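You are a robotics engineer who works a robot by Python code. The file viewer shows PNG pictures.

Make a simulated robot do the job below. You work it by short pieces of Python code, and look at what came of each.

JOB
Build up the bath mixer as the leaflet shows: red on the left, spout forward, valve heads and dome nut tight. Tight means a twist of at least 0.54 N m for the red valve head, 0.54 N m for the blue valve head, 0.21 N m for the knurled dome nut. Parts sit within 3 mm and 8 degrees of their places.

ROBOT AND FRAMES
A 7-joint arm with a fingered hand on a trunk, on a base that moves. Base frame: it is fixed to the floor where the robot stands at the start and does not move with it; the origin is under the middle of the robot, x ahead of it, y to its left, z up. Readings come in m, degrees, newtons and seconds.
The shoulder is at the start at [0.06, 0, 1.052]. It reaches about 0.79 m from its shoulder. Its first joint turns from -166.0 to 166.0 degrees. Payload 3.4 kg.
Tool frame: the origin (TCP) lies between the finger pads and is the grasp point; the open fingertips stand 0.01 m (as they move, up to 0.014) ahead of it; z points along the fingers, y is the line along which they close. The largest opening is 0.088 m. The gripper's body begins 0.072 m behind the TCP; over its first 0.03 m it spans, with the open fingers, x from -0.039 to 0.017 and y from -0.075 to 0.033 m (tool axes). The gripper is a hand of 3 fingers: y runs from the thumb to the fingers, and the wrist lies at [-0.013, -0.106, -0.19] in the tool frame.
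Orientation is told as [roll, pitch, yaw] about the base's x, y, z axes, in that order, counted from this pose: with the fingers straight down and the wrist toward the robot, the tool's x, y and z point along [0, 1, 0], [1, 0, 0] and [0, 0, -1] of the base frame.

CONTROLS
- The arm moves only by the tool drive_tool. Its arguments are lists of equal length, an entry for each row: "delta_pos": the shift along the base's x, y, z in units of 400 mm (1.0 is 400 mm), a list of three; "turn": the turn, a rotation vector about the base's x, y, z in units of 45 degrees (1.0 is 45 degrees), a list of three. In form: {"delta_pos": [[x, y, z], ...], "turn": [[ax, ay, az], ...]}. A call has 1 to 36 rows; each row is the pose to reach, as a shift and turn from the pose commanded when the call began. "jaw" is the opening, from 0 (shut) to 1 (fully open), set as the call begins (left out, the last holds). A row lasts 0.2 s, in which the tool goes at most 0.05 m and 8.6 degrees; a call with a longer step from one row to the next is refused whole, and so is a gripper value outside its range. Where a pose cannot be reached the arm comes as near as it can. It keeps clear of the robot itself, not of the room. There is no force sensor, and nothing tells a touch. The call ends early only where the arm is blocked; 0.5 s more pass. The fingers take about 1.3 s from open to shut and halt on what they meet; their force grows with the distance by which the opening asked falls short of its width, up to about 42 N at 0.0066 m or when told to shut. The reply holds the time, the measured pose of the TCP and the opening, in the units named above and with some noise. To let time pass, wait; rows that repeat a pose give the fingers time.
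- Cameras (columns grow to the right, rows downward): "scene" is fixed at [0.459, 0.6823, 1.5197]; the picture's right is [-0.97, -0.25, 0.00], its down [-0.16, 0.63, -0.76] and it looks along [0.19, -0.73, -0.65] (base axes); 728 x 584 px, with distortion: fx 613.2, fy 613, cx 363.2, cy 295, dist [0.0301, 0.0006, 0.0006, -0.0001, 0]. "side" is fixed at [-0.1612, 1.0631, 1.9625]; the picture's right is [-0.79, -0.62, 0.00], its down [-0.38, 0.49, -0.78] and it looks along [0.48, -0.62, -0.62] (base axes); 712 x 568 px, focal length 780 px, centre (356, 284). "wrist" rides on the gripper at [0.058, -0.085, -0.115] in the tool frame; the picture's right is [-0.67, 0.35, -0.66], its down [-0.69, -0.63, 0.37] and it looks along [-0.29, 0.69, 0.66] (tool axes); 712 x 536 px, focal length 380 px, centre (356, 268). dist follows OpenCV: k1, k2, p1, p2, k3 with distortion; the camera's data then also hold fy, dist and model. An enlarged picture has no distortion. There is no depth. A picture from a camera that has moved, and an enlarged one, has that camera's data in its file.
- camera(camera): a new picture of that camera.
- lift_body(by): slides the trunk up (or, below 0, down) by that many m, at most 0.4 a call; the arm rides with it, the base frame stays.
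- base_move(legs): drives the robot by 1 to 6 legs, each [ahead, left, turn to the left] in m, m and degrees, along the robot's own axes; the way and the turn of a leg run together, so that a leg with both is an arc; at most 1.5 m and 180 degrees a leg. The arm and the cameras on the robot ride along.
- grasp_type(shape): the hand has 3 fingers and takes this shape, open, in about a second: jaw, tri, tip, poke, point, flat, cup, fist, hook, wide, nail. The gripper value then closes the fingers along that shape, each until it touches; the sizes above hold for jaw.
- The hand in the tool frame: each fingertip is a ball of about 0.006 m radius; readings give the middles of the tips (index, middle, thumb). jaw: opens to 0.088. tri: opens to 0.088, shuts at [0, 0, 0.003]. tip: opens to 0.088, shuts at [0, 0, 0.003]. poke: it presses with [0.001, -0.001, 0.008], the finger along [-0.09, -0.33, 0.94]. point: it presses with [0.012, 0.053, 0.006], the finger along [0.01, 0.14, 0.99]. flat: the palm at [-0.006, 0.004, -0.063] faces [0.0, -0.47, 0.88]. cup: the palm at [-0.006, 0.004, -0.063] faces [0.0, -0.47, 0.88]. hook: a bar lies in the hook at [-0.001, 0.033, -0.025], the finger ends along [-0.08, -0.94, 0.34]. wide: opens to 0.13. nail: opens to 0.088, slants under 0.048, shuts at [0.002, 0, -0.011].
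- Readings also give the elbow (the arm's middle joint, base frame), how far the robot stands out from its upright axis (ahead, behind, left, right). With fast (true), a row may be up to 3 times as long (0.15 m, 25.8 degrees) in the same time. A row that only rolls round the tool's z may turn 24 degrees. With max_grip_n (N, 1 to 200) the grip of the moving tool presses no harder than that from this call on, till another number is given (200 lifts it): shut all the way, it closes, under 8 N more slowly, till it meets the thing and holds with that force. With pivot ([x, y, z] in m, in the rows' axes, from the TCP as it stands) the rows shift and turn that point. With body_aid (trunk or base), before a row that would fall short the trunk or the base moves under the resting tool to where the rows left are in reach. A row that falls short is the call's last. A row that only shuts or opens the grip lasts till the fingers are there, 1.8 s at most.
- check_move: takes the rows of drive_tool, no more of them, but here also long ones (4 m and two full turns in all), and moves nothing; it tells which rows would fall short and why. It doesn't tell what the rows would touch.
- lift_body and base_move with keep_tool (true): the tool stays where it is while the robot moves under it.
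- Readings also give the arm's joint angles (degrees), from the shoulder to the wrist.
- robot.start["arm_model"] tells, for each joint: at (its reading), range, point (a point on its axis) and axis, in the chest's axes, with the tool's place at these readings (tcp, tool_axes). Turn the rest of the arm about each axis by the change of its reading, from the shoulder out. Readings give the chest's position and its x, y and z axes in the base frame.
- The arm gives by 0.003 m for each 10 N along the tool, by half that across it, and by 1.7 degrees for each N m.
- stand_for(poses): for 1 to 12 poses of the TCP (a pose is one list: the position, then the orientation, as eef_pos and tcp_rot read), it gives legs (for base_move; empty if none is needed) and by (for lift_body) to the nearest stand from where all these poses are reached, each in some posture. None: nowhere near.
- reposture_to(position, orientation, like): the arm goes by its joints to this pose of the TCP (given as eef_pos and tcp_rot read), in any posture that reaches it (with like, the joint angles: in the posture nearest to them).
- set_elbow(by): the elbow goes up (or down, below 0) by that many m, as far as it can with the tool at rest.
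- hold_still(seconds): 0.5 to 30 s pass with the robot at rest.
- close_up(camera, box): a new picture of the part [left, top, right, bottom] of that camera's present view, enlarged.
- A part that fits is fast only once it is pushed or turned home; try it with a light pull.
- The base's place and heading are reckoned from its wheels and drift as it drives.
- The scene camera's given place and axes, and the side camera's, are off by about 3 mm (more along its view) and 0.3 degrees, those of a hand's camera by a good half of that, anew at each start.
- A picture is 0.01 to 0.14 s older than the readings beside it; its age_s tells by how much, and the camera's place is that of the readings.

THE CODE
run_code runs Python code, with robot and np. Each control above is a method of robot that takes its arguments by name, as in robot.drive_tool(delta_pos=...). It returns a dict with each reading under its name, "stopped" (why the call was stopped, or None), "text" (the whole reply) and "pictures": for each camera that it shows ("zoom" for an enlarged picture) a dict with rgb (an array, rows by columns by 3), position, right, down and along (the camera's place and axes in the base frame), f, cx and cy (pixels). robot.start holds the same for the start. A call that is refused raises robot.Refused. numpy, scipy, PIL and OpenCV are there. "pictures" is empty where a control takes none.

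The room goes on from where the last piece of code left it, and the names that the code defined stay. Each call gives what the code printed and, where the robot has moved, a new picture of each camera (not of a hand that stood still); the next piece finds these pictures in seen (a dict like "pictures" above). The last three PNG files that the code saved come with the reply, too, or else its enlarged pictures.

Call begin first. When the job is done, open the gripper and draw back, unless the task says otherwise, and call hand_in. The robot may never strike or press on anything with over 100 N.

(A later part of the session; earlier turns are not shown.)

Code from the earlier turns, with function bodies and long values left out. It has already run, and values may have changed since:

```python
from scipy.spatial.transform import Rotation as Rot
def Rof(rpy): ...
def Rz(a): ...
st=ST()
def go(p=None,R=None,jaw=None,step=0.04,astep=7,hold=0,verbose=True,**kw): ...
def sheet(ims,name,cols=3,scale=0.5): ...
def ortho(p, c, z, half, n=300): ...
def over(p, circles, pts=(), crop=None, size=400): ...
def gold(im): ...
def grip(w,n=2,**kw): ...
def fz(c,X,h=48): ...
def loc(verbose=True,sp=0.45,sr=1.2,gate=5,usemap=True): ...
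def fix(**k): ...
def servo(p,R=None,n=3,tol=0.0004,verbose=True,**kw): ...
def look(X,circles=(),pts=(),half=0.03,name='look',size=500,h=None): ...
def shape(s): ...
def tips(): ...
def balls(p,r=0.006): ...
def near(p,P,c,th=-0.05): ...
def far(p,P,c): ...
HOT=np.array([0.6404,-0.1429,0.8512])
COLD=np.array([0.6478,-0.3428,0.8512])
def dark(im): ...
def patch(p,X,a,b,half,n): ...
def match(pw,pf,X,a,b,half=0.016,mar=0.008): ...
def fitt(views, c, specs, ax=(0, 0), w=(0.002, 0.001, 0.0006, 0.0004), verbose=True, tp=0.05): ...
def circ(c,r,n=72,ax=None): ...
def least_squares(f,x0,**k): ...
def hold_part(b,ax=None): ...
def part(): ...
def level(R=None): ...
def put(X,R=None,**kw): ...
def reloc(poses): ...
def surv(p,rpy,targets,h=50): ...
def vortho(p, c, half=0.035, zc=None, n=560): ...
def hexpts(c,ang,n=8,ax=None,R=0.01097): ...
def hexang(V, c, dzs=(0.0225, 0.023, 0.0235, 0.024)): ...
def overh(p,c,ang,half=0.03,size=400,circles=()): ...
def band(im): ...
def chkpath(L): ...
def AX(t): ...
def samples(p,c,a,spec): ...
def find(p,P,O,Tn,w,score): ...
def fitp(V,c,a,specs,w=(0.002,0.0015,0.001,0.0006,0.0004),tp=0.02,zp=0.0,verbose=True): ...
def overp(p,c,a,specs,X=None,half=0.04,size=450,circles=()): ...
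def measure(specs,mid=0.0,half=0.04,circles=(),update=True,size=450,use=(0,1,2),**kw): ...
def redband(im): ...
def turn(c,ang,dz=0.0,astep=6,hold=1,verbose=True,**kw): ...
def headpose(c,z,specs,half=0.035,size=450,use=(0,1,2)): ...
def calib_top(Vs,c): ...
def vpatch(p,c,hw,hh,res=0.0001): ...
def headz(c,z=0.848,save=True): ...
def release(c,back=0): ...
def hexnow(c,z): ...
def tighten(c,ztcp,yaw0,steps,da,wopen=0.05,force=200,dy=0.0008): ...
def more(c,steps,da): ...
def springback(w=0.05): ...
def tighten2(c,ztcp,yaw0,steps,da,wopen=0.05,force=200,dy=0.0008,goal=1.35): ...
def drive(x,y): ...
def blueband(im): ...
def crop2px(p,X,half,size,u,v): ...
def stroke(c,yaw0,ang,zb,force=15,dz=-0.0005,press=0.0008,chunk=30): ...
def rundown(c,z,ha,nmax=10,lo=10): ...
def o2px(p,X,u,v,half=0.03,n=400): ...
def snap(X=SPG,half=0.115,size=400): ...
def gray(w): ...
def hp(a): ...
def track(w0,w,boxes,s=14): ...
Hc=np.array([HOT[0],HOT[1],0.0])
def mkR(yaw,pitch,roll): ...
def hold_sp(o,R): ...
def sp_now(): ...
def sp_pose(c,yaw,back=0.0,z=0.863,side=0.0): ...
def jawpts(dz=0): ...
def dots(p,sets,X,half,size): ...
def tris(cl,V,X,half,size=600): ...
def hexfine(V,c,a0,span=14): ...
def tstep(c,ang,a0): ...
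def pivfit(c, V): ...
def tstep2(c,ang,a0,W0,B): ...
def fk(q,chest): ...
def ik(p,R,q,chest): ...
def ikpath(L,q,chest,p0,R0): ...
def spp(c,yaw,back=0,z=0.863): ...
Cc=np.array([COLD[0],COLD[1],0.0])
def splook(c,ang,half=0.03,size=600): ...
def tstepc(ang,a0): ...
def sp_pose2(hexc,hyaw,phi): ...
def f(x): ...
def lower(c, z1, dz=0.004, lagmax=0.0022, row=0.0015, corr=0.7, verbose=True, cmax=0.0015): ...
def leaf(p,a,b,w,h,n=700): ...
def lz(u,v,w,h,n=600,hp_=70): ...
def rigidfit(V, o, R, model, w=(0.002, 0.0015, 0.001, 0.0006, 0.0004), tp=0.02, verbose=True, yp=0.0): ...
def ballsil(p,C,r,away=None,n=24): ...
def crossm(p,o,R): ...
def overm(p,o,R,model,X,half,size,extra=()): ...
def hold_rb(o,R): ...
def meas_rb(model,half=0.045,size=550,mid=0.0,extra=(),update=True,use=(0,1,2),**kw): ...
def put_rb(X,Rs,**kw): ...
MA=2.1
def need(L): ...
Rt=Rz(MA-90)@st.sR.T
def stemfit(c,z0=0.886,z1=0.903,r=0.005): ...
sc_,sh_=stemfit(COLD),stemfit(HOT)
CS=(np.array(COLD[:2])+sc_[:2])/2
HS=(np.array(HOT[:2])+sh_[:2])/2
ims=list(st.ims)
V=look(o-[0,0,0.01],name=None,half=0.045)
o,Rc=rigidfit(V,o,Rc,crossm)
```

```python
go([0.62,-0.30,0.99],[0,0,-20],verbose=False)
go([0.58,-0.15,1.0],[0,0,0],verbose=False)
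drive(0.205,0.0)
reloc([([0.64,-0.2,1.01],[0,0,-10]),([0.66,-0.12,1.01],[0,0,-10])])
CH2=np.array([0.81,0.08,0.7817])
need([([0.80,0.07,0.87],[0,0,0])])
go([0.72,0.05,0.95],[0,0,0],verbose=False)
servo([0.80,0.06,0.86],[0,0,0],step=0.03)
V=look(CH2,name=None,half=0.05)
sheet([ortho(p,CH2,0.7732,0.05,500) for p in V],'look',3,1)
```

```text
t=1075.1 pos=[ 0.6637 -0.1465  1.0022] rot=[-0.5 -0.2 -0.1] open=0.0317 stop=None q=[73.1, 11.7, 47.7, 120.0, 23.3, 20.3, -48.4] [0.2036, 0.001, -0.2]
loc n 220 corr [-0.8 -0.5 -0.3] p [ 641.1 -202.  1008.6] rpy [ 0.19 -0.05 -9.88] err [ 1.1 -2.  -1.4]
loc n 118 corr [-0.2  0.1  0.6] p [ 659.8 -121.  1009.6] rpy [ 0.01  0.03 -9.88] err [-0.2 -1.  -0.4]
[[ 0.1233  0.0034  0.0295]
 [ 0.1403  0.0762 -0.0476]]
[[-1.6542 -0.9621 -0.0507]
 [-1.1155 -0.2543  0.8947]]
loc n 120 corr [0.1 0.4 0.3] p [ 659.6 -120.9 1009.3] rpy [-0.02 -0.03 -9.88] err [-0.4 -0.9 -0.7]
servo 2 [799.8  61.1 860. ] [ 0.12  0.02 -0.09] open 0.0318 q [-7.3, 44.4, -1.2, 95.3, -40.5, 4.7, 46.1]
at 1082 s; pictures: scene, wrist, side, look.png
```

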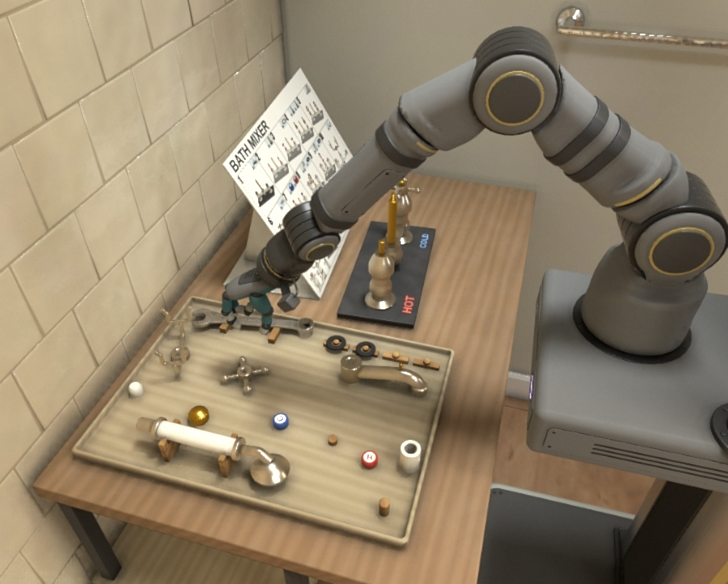

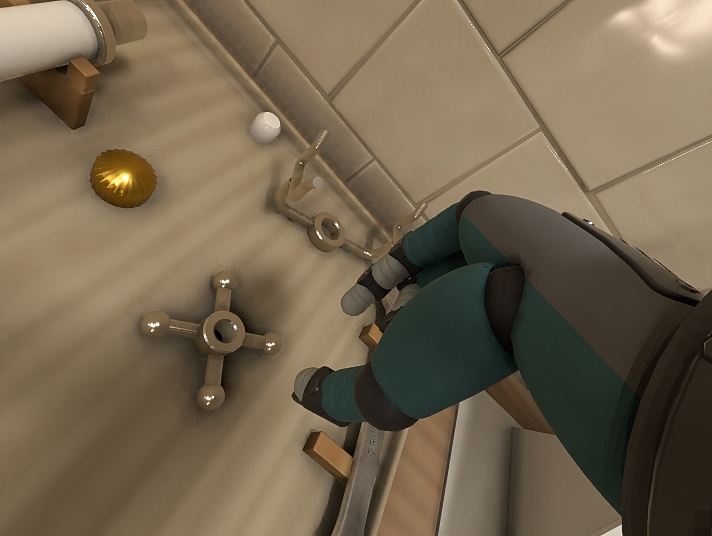

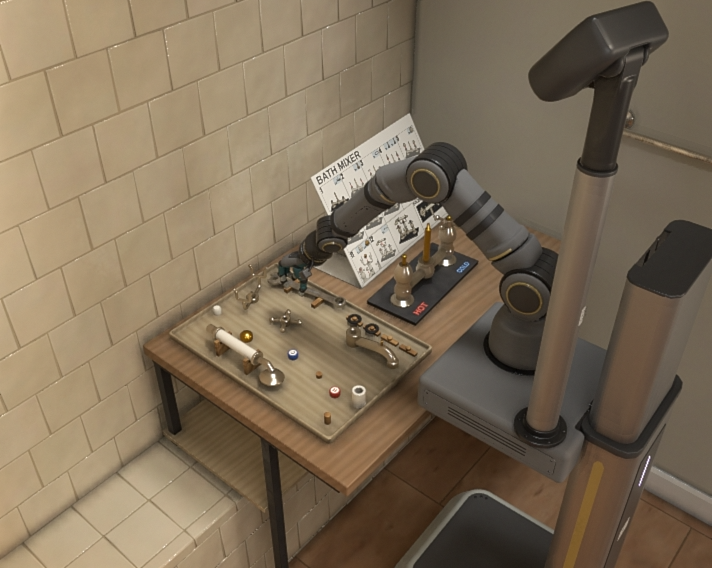

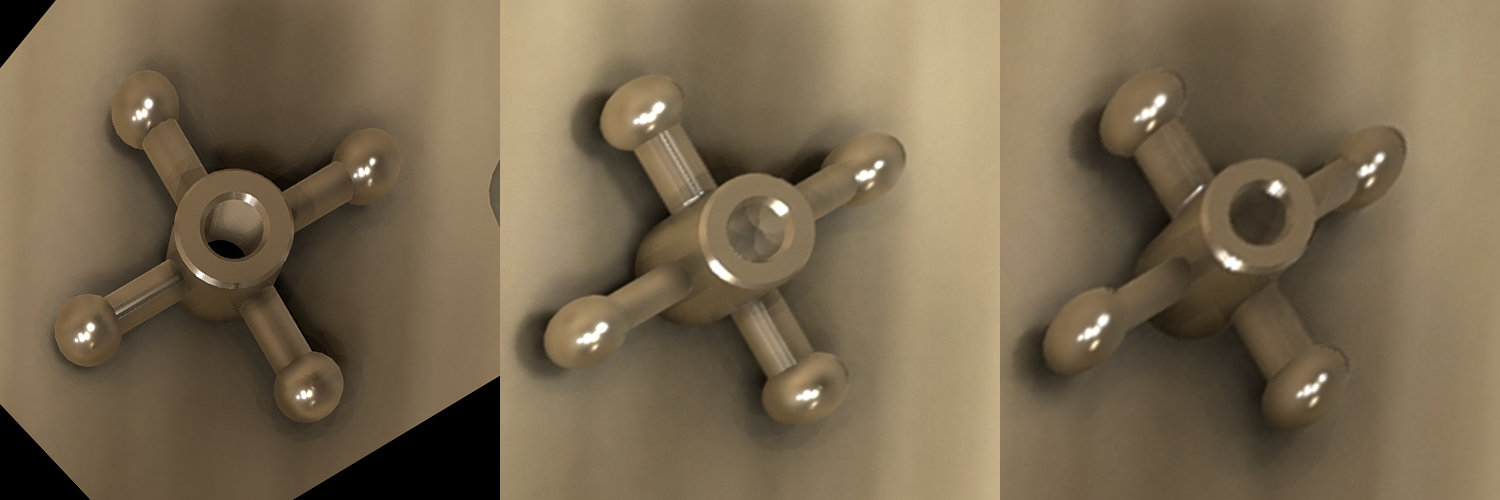

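```python
o,Rc=rigidfit(V,np.array([0.8103,0.0846,0.7817]),Rz(30.5),crossm,tp=0.5)
yc=Rot.from_matrix(Rc).as_euler('ZYX',degrees=True)[0];oC=np.array([o[0],o[1],0.7817])
Rt=Rof([0,0,MA-45])
need([(oC+[0,0,0.012],[0,0,yc-45]),(oC+[0,0,-0.002],[0,0,yc-45]),([0.75,0.05,0.95],Rt),([0.64,-0.143,0.95],Rt),([0.64,-0.143,0.895],Rt)])
servo(oC+[0,0,0.012],[0,0,yc-45],step=0.02)
servo(oC+[0,0,-0.002],[0,0,yc-45],step=0.004)
r=grip(0.0,4,max_grip_n=5);print(r['opening'],r['fingertips'])
r=grip(0.0,3,max_grip_n=10);print(r['opening'],r['fingertips'])
loc();hold_rb(oC,Rz(yc))
go(st.p+[0,0,0.025],step=0.006,hold=1);loc()
o,Rc=meas_rb(crossm,w=(0.003,0.002,0.001,0.0006,0.0004));ims=list(st.ims)
Rt=Rz(MA)@st.sR.T
go([0.75,0.05,0.95],Rt,step=0.03,verbose=False);go([0.64,-0.143,0.95],Rt,step=0.03)
put_rb([HOT[0],HOT[1],0.931],Rz(MA),step=0.008)
o,Rc=meas_rb(crossm,mid=-0.01,extra=[circ(Hc+[0,0,0.907],0.005,24)])
sheet(ims+st.ims,'look',3,1)
```

```text
rigid [810.03  84.95 781.69] ypr [30.54 -0.25 -0.42] n 265 med 0.13
servo 2 [811.3  85.7 793.8] [ -0.3    0.22 -14.33] open 0.0318 q [-28.0, 60.6, -20.6, 84.5, -28.4, 6.8, 63.8]
servo 2 [810.7  85.4 780.9] [  0.14   0.   -14.28] open 0.0318 q [-28.5, 63.0, -21.6, 83.8, -27.6, 4.9, 64.8]
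0.022 [[-0.0005, 0.0156, 0.0027], [-0.007, -0.0027, -0.0448], [-0.0003, -0.016, 0.0018]]
0.0218 [[0.0012, 0.0153, 0.0028], [-0.0067, -0.0019, -0.0491], [0.0006, -0.0136, 0.0019]]
loc n 1 corr [0. 0. 0.] p [810.7  85.4 780.7] rpy [  0.13   0.   -14.28] err [-0.  -0.  -0.2]
t=1090.1 pos=[0.8119 0.0858 0.8054] rot=[  0.2  -0.1 -14.3] open=0.0218 stop=None q=[-27.7, 58.2, -20.3, 86.3, -28.2, 6.7, 62.8]
loc n 2 corr [0. 0. 0.] p [810.4  84.7 805.5] rpy [  0.23  -0.02 -14.27] err [-0.3 -0.8 -0.4]
rigid [812.69  83.03 806.49] ypr [32.45  0.02  0.89] n 232 med 0.15
t=1094.1 pos=[ 0.6395 -0.1438  0.9485] rot=[ -0.4  -0.6 -44.6] open=0.02 stop=None q=[-35.1, 14.6, -52.1, 130.9, -45.2, 10.6, 74.2]
servo 1 [ 639.  -140.2  929.9] [ -0.4   -0.47 -44.65] open 0.02 q [-35.7, 20.1, -52.4, 131.0, -44.5, 6.4, 77.0]
rigid [ 638.65 -141.75  932.18] ypr [ 0.6  -1.53 -0.95] n 236 med 0.146
at 1096 s; pictures: scene, wrist, side, look.png
```

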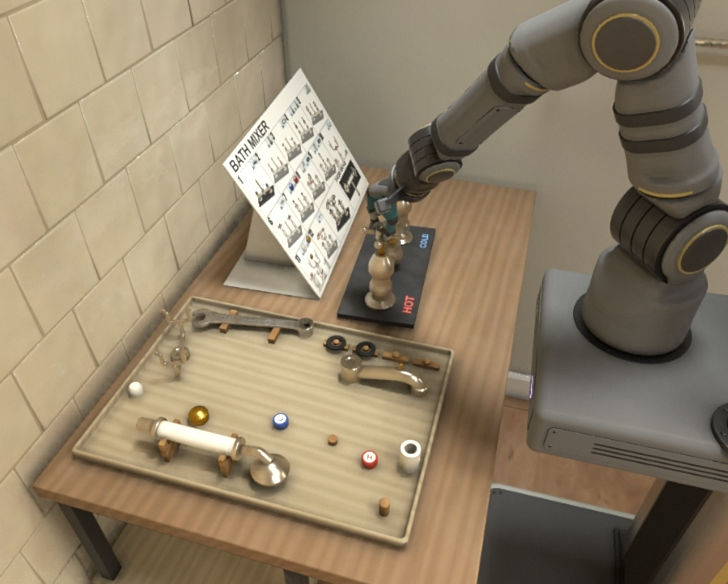

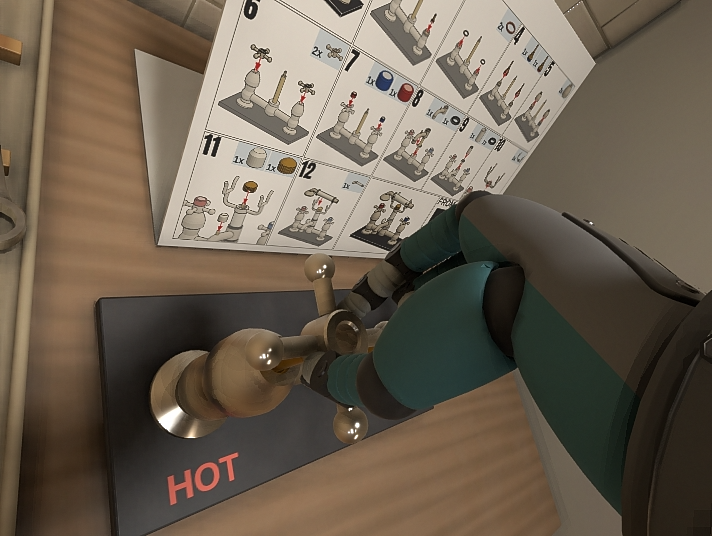

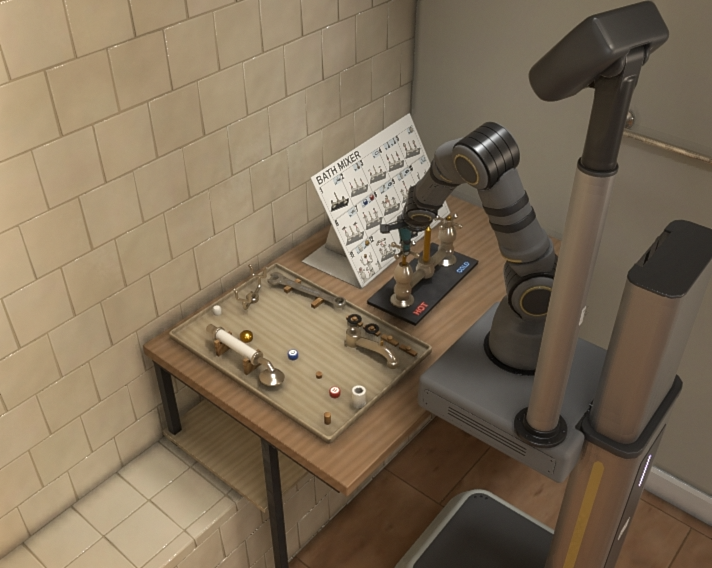

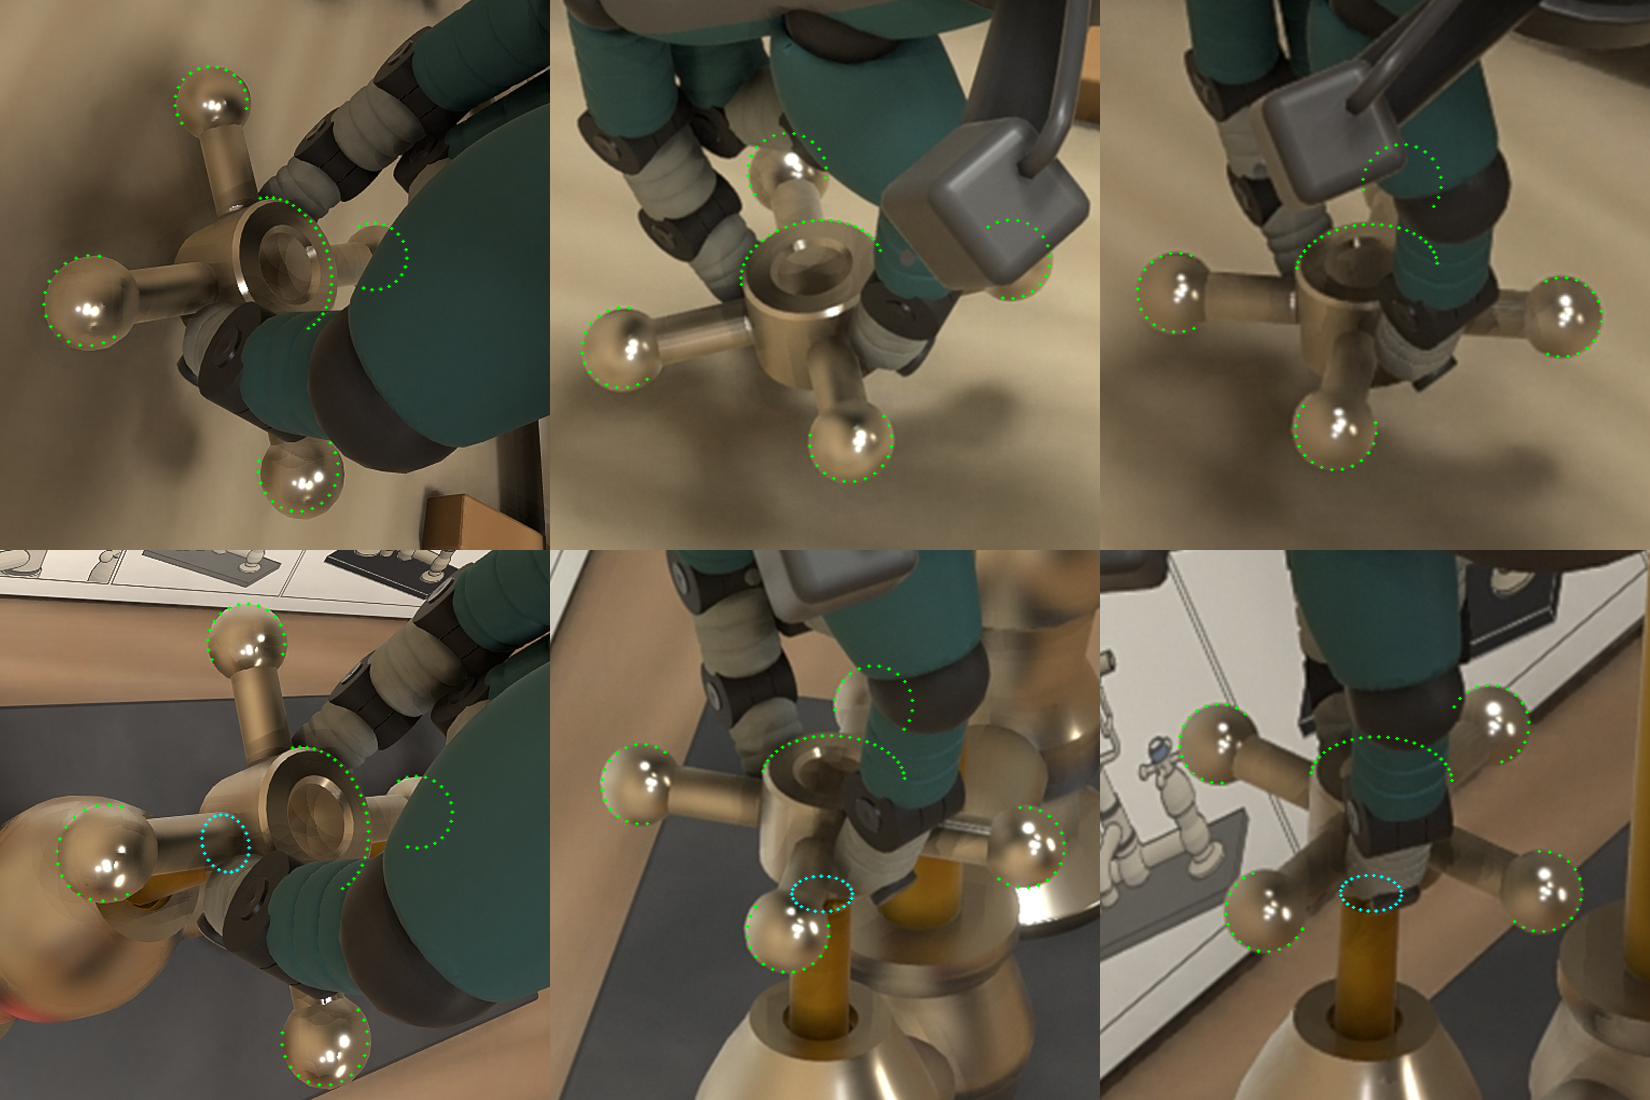

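```python
HS=np.array([0.6405,-0.1427])
put_rb([HS[0],HS[1],0.929],Rz(MA),step=0.003)
o,Rc=meas_rb(crossm,mid=-0.01)
put_rb([HS[0],HS[1],0.928],Rz(MA),step=0.003,n=2)
ok=lower(HS,0.905,dz=0.003,lagmax=0.0016)
if ok: ok=lower(HS,0.895,dz=0.0015,lagmax=0.0012)
o,Rc=meas_rb(crossm,mid=-0.01,update=False);ims=list(st.ims)
if o[2]<0.9015:
    grip(0.031,3,max_grip_n=6)
    go(st.p+[0,0,0.05],step=0.008,hold=1);loc()
    V=look(o-[0,0,0.01],name=None,half=0.045);o,Rc=rigidfit(V,o,Rc,crossm)
    sheet(ims+[overm(p,o,Rc,crossm,o-[0,0,0.01],0.045,550) for p in V],'look',3,1)
```

```text
servo 2 [ 640.4 -140.9  926.7] [ -0.57   1.4  -43.2 ] open 0.02 q [-25.9, 18.3, -43.3, 129.5, -42.5, 7.8, 71.2]
rigid [ 640.09 -142.34  929.24] ypr [ 1.88  0.11 -0.16] n 239 med 0.15
servo 1 [ 640.5 -140.6  925.6] [ -0.31   1.76 -43.13] open 0.02 q [-24.3, 18.2, -41.6, 129.3, -41.8, 7.9, 70.4]
z cmd 925.2 err [ 0.   0.2 -0. ] 0.02
z cmd 922.2 err [-0.6 -0.5  0.1] 0.0199
z cmd 919.2 err [0.1 0.3 0.5] 0.0199
z cmd 916.2 err [-0.  -0.5  0.7] 0.0199
z cmd 913.2 err [0.3 0.5 0.2] 0.0199
z cmd 910.2 err [-0.3 -0.3  0. ] 0.0199
z cmd 907.2 err [-0.4  0.1  0.4] 0.0197
z cmd 905.0 err [-0.   0.8  0.4] 0.0195
z cmd 903.5 err [-0.1  0.4 -0.2] 0.0195
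z cmd 902.0 err [-0.6  0.1 -0.2] 0.0196
z cmd 900.5 err [-0.7 -0.   0.3] 0.0197
z cmd 899.0 err [-0.1 -0.3  0.6] 0.0196
z cmd 897.5 err [ 0.2 -0.5  0.9] 0.02
z cmd 896.0 err [ 0.3 -0.5  2. ] 0.0204
rigid [ 640.45 -142.95  900.07] ypr [2.   0.84 0.42] n 234 med 0.134
t=1114.0 pos=[ 0.6428 -0.1417  0.9427] rot=[ -0.3   1.7 -43.2] open=0.0312 stop=None q=[-22.6, 14.2, -39.9, 128.9, -40.3, 11.6, 66.7]
loc n 144 corr [-0.4  0.3 -0.2] p [ 641.1 -141.9  942.3] rpy [ -0.28   1.76 -43.21] err [-0.6 -0.8 -1.1]
rigid [ 640.13 -142.86  899.97] ypr [ 1.89 -0.04 -0.71] n 260 med 0.122
at 1114 s; pictures: scene, wrist, side, look.png
```

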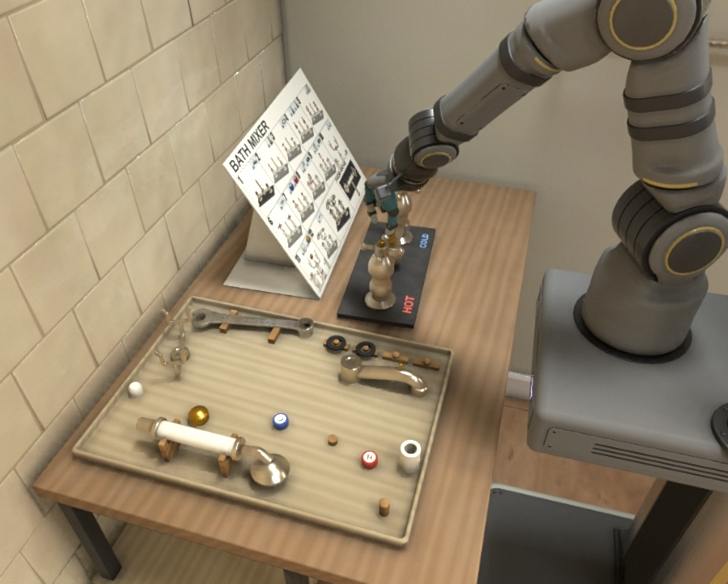

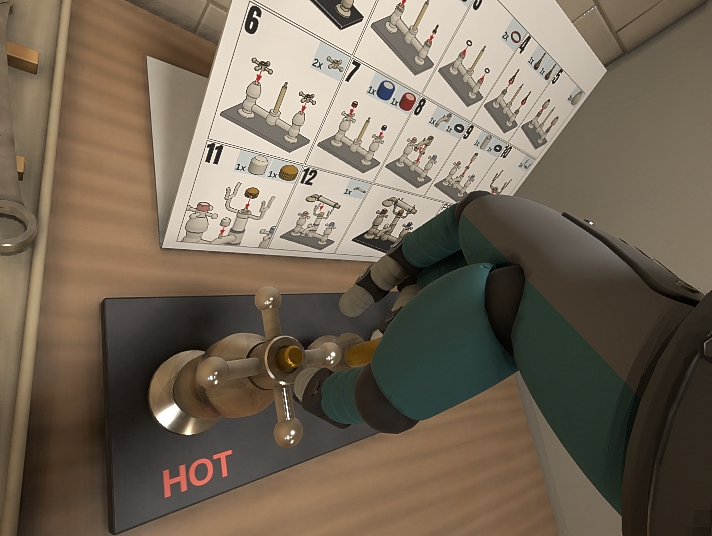

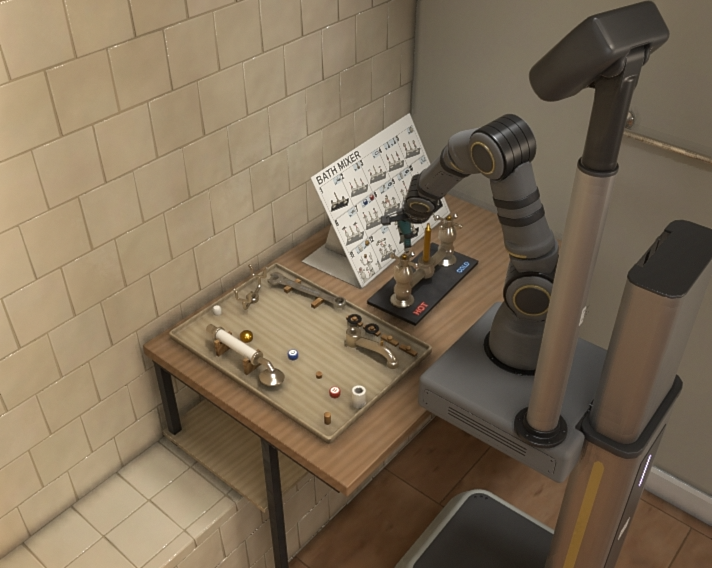

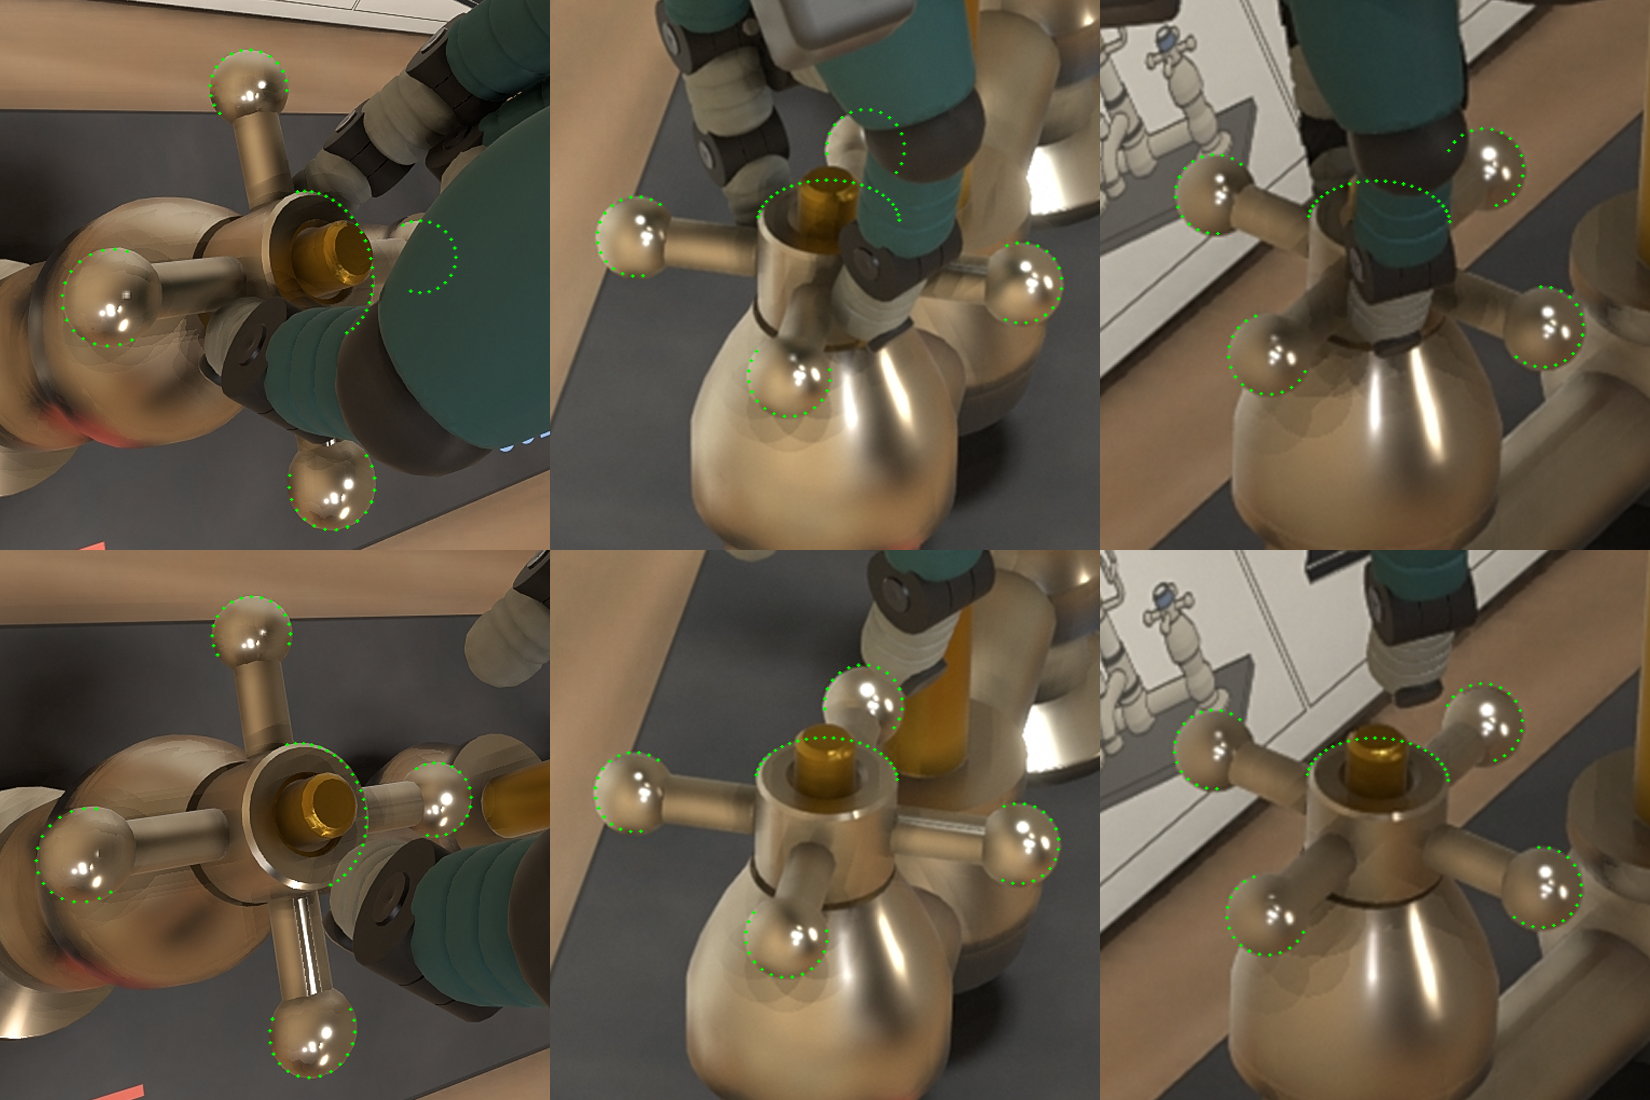

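```python
go([0.66,-0.05,0.97],[0,0,-10],verbose=False)
shape('tri');grip(0.036,2,max_grip_n=8)
BC=np.array([0.7224,0.1579,0.777]);RC=np.array([0.5771,0.1885,0.778])
need([([0.72,0.14,0.88],[0,0,0]),(BC+[0,0,0.0],[0,0,0])])
go([0.72,0.14,0.88],[0,0,0],verbose=False)
servo(BC+[0,0,0.04],[0,0,0],step=0.03)
V=look(BC,name=None,half=0.025);Vr=[fz('scene',RC,48),fz('side',RC,48)]
sheet([over(p,[(BC,0.0115),(BC-[0,0,0.0125],0.0115)],crop=(BC,0.025),size=450) for p in V]+[ortho(V[0],BC,0.777,0.02,450),ortho(V[1],BC,0.777,0.02,450),ortho(Vr[0],RC,0.777,0.02,450)],'look',3,1)
```

```text
servo 2 [722.5 157.3 816.2] [ 0.2  -0.11  0.12] open 0.0356 q [-45.5, 48.3, -26.5, 107.8, -7.4, -5.7, 40.2]
at 1123 s; pictures: scene, wrist, side, look.png
```

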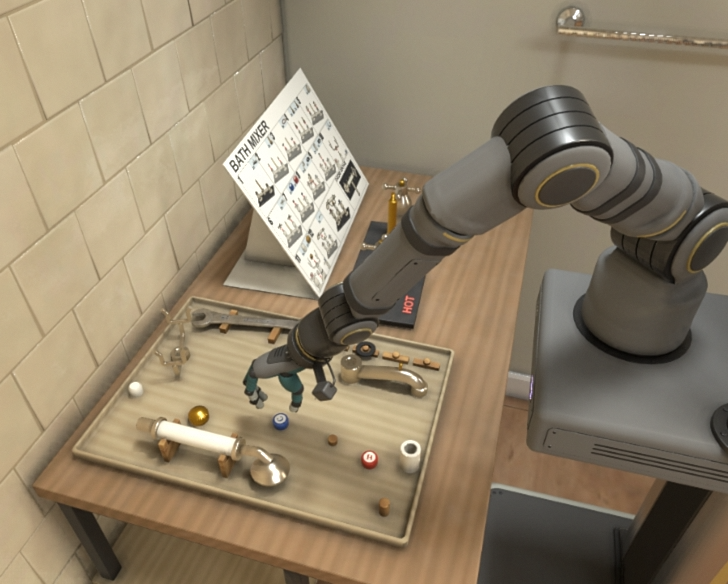

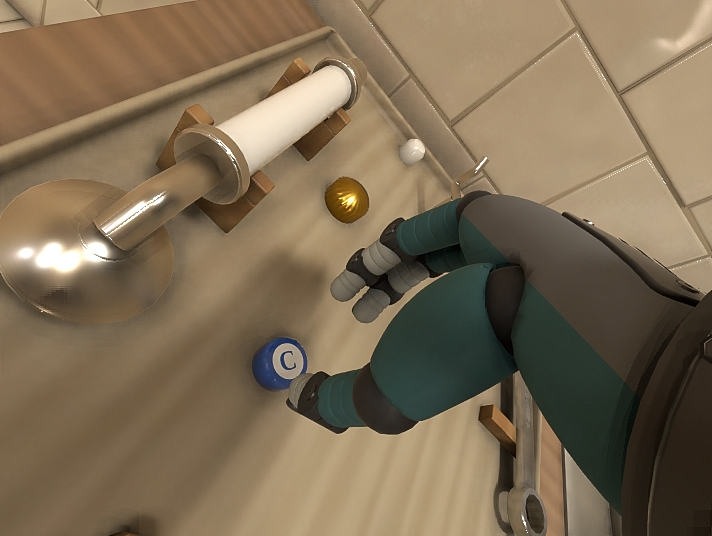

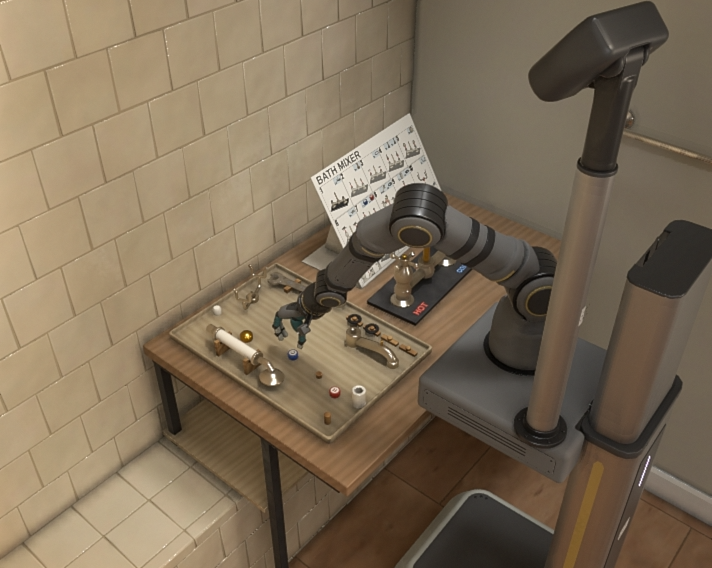

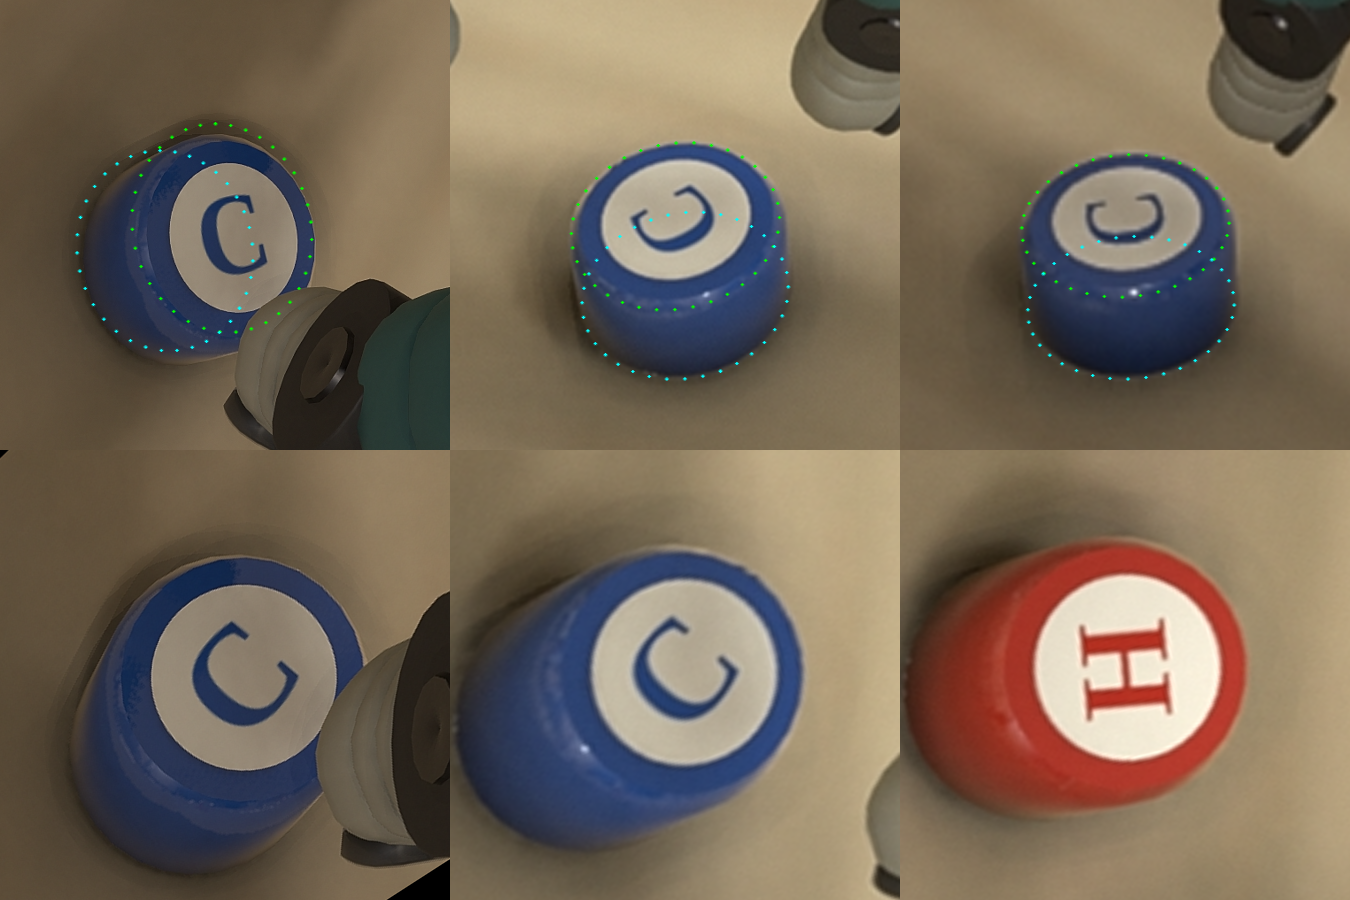

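```python
def white(im): return im.min(2)
CPS=[('rim',0.0,0.0082,'all',white),('rim',-0.0127,0.0114,'near',None),('cyl',-0.011,-0.003,0.0116,None)]
b,a=fitp(V[1:],BC,np.array([0,0,1.]),CPS,tp=0.5)
BC=np.array([b[0],b[1],0.7772])
need([(BC+[0,0,0.015],[0,0,40]),(BC+[0,0,0.0],[0,0,40]),([0.69,0.1,0.98],[0,0,10]),([0.648,-0.343,0.98],[0,0,-10]),([0.648,-0.343,0.91],[0,0,-10])])
servo(BC+[0,-0.0005,0.015],[0,0,40],step=0.02)
servo(BC+[0,-0.0005,0.0],[0,0,40],step=0.004)
r=grip(0.0,4,max_grip_n=5);print(r['opening'],r['fingertips'])
r=grip(0.0,3,max_grip_n=10);print(r['opening'],r['fingertips'])
loc();hold_part(BC)
go(st.p+[0,0,0.02],step=0.005,hold=1);loc()
b,a=measure(CPS,mid=-0.005,half=0.025,size=450,w=(0.003,0.002,0.001,0.0006,0.0004))
```

```text
fitp [722.32 157.6  777.75  -0.07   0.85] n 187 med 0.11
servo 2 [721.4 157.4 793.1] [ 0.18  0.39 39.96] open 0.0356 q [1.8, 51.6, 15.5, 102.5, -66.6, -9.1, 33.2]
servo 2 [722.1 157.  776.9] [-0.03 -0.01 39.99] open 0.0356 q [-1.5, 53.7, 11.4, 101.3, -61.7, -12.3, 29.8]
0.0164 [[0.0067, 0.015, 0.0043], [-0.007, 0.014, 0.0041], [-0.0002, -0.0162, 0.0031]]
0.0156 [[0.0079, 0.0151, 0.0037], [-0.0071, 0.0137, 0.0027], [-0.0002, -0.0162, 0.0031]]
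loc n 1 corr [0. 0. 0.] p [722.4 156.9 777.7] rpy [-0.02 -0.01 40.  ] err [ 0.4 -0.   0.9]
t=1133.0 pos=[0.7246 0.1561 0.7981] rot=[ 0.  -0.1 40. ] open=0.0149 stop=None q=[2.3, 50.8, 15.9, 102.9, -66.8, -9.2, 33.1]
loc n 1 corr [0. 0. 0.] p [723.2 155.7 797.8] rpy [-0.06 -0.13 39.99] err [ 1.1 -1.3  1. ]
fitp [723.46 157.11 796.77  -0.49   2.21] n 242 med 0.119
at 1133 s; pictures: scene, wrist, side, look.png
```

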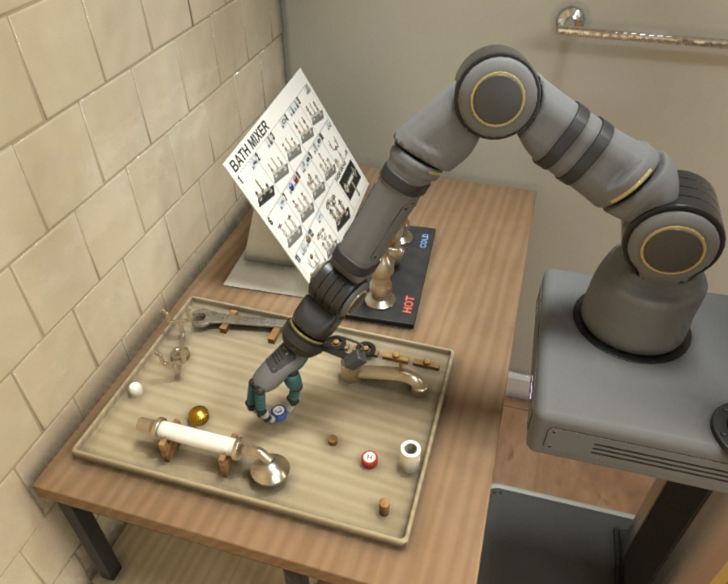

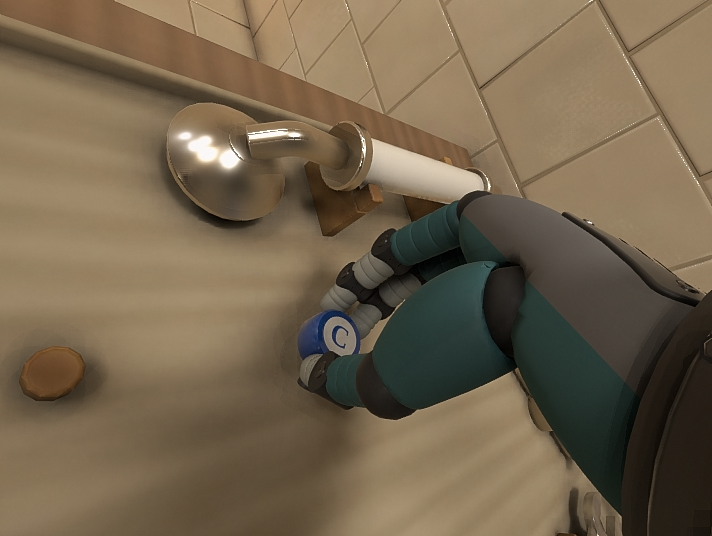

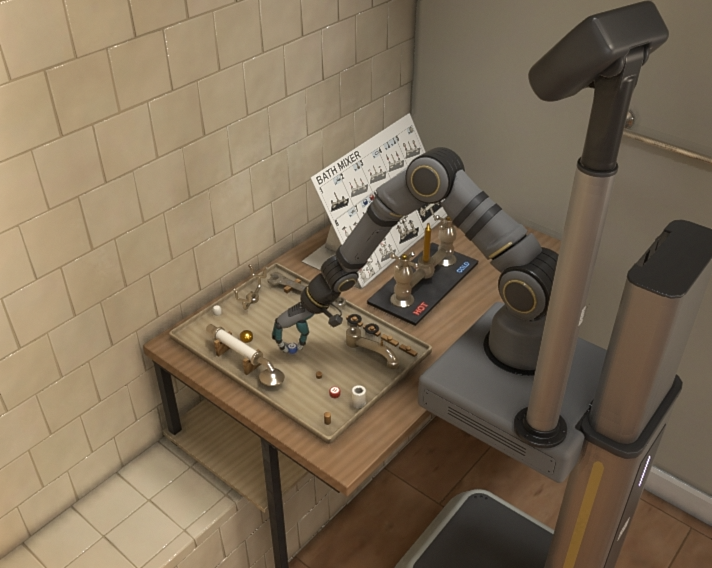

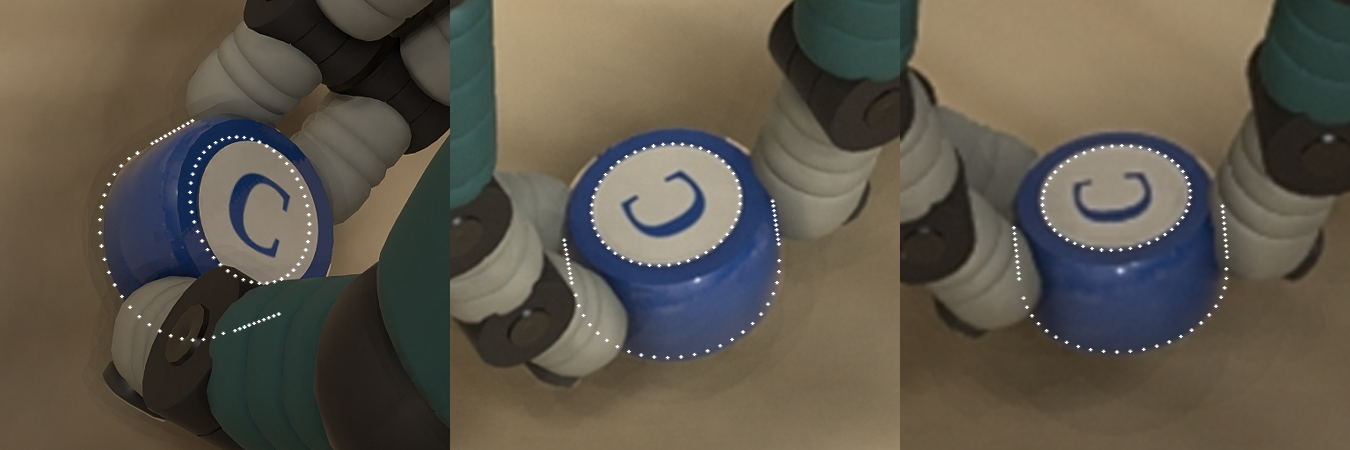

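```python
go([0.69,0.1,0.98],[0,0,10],step=0.03,verbose=False);go([0.648,-0.343,0.98],[0,0,-10],step=0.03)
put([CS[0],CS[1],0.926],level(),step=0.012)
b,a=measure(CPS,mid=-0.01,half=0.028,size=450,w=(0.003,0.002,0.001,0.0006,0.0004));ims=list(st.ims)
put([CS[0],CS[1],0.924],level(),step=0.004)
b,a=measure(CPS,mid=-0.01,half=0.028,size=450,circles=[([CS[0],CS[1],0.907],0.005)])
sheet(ims+st.ims,'look',3,1)
```

```text
t=1140.0 pos=[ 0.6504 -0.3422  0.9804] rot=[  0.1  -0.3 -10.3] open=0.0167 stop=None q=[93.3, 45.9, 59.8, 93.3, -27.1, 30.7, -23.7]
servo 2 [ 646.3 -343.1  927.2] [ 1.92 -0.84 -9.71] open 0.0157 q [92.7, 53.3, 57.2, 94.1, -30.8, 25.6, -24.8]
fitp [ 646.07 -342.44  928.47   -2.36   -2.19] n 263 med 0.104
servo 2 [ 648.2 -343.1  923. ] [-0.62  1.21 -9.73] open 0.0156 q [89.0, 51.0, 53.7, 93.9, -32.3, 25.2, -22.2]
fitp [ 648.05 -342.17  924.36    0.07    0.8 ] n 268 med 0.1
at 1146 s; pictures: scene, wrist, side, look.png
```

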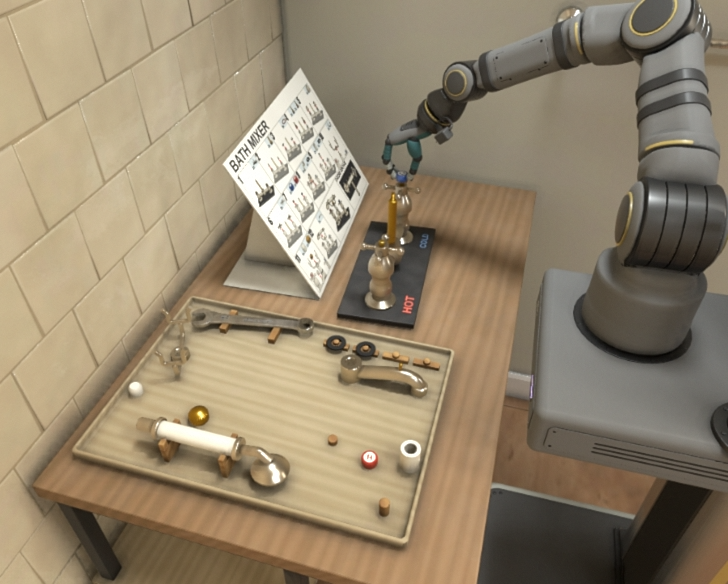

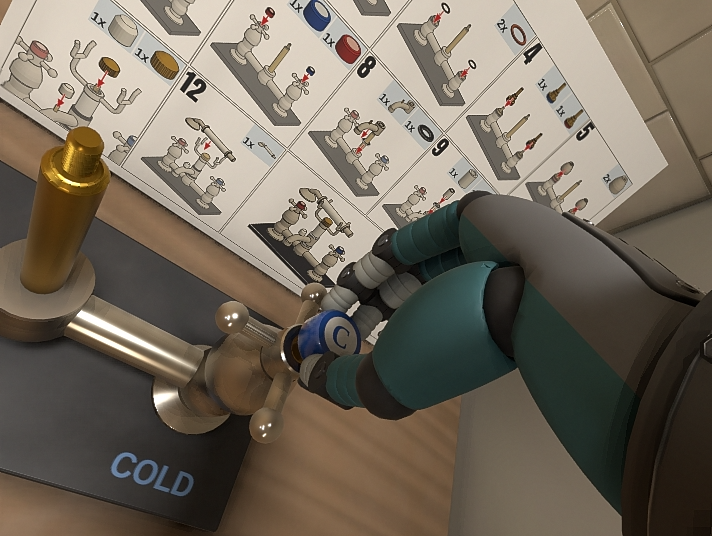

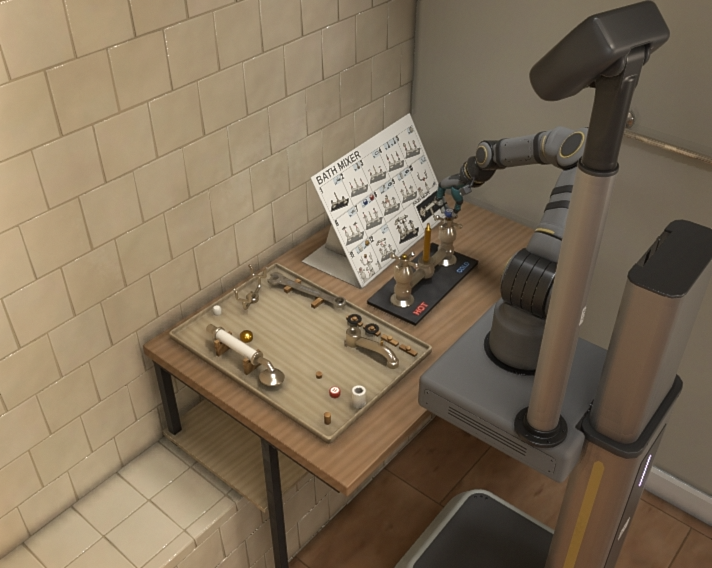

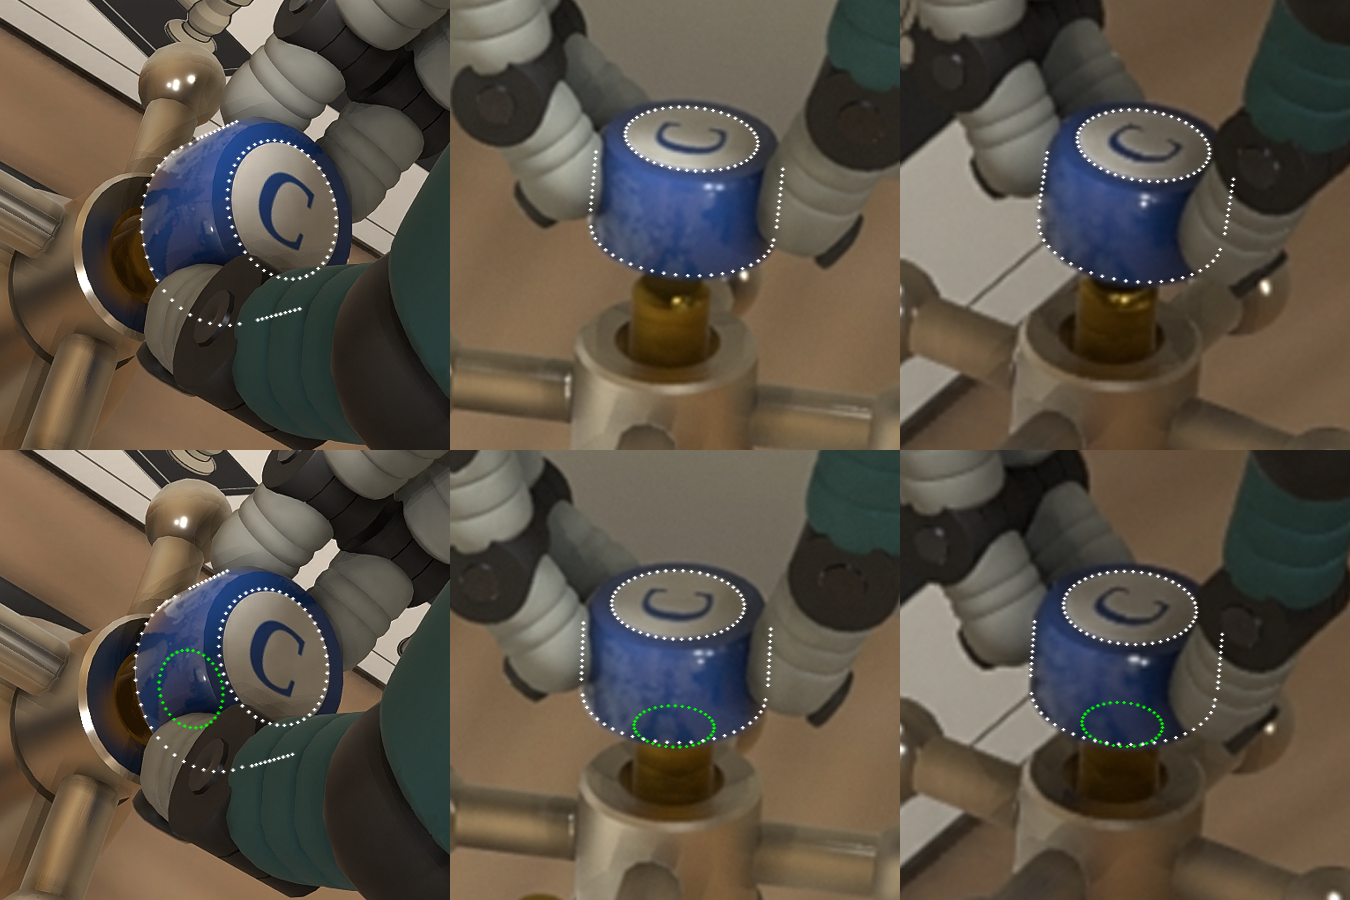

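```python
ok=lower(CS,0.908,dz=0.0015,lagmax=0.0014)
b,a=measure(CPS,mid=-0.01,half=0.028,size=550,update=False)
```

```text
z cmd 922.9 err [-0.3  0.1 -0.5] 0.0156
z cmd 921.4 err [ 0.3  0.  -0.6] 0.0156
z cmd 919.9 err [-0.  -0.2 -0.6] 0.0156
z cmd 918.4 err [ 0.1 -0.2 -0.5] 0.0156
z cmd 916.9 err [0.7 0.  0.8] 0.0156
z cmd 915.4 err [ 0.1 -0.1 -0.1] 0.0156
z cmd 913.9 err [-0.3  0.4 -0.2] 0.0156
z cmd 912.4 err [0.1 0.5 1. ] 0.0156
z cmd 910.9 err [0.2 0.  2. ] 0.0157
fitp [ 647.78 -342.09  913.89   -0.39    0.86] n 267 med 0.11
at 1153 s; pictures: scene, wrist, side, look.png
```

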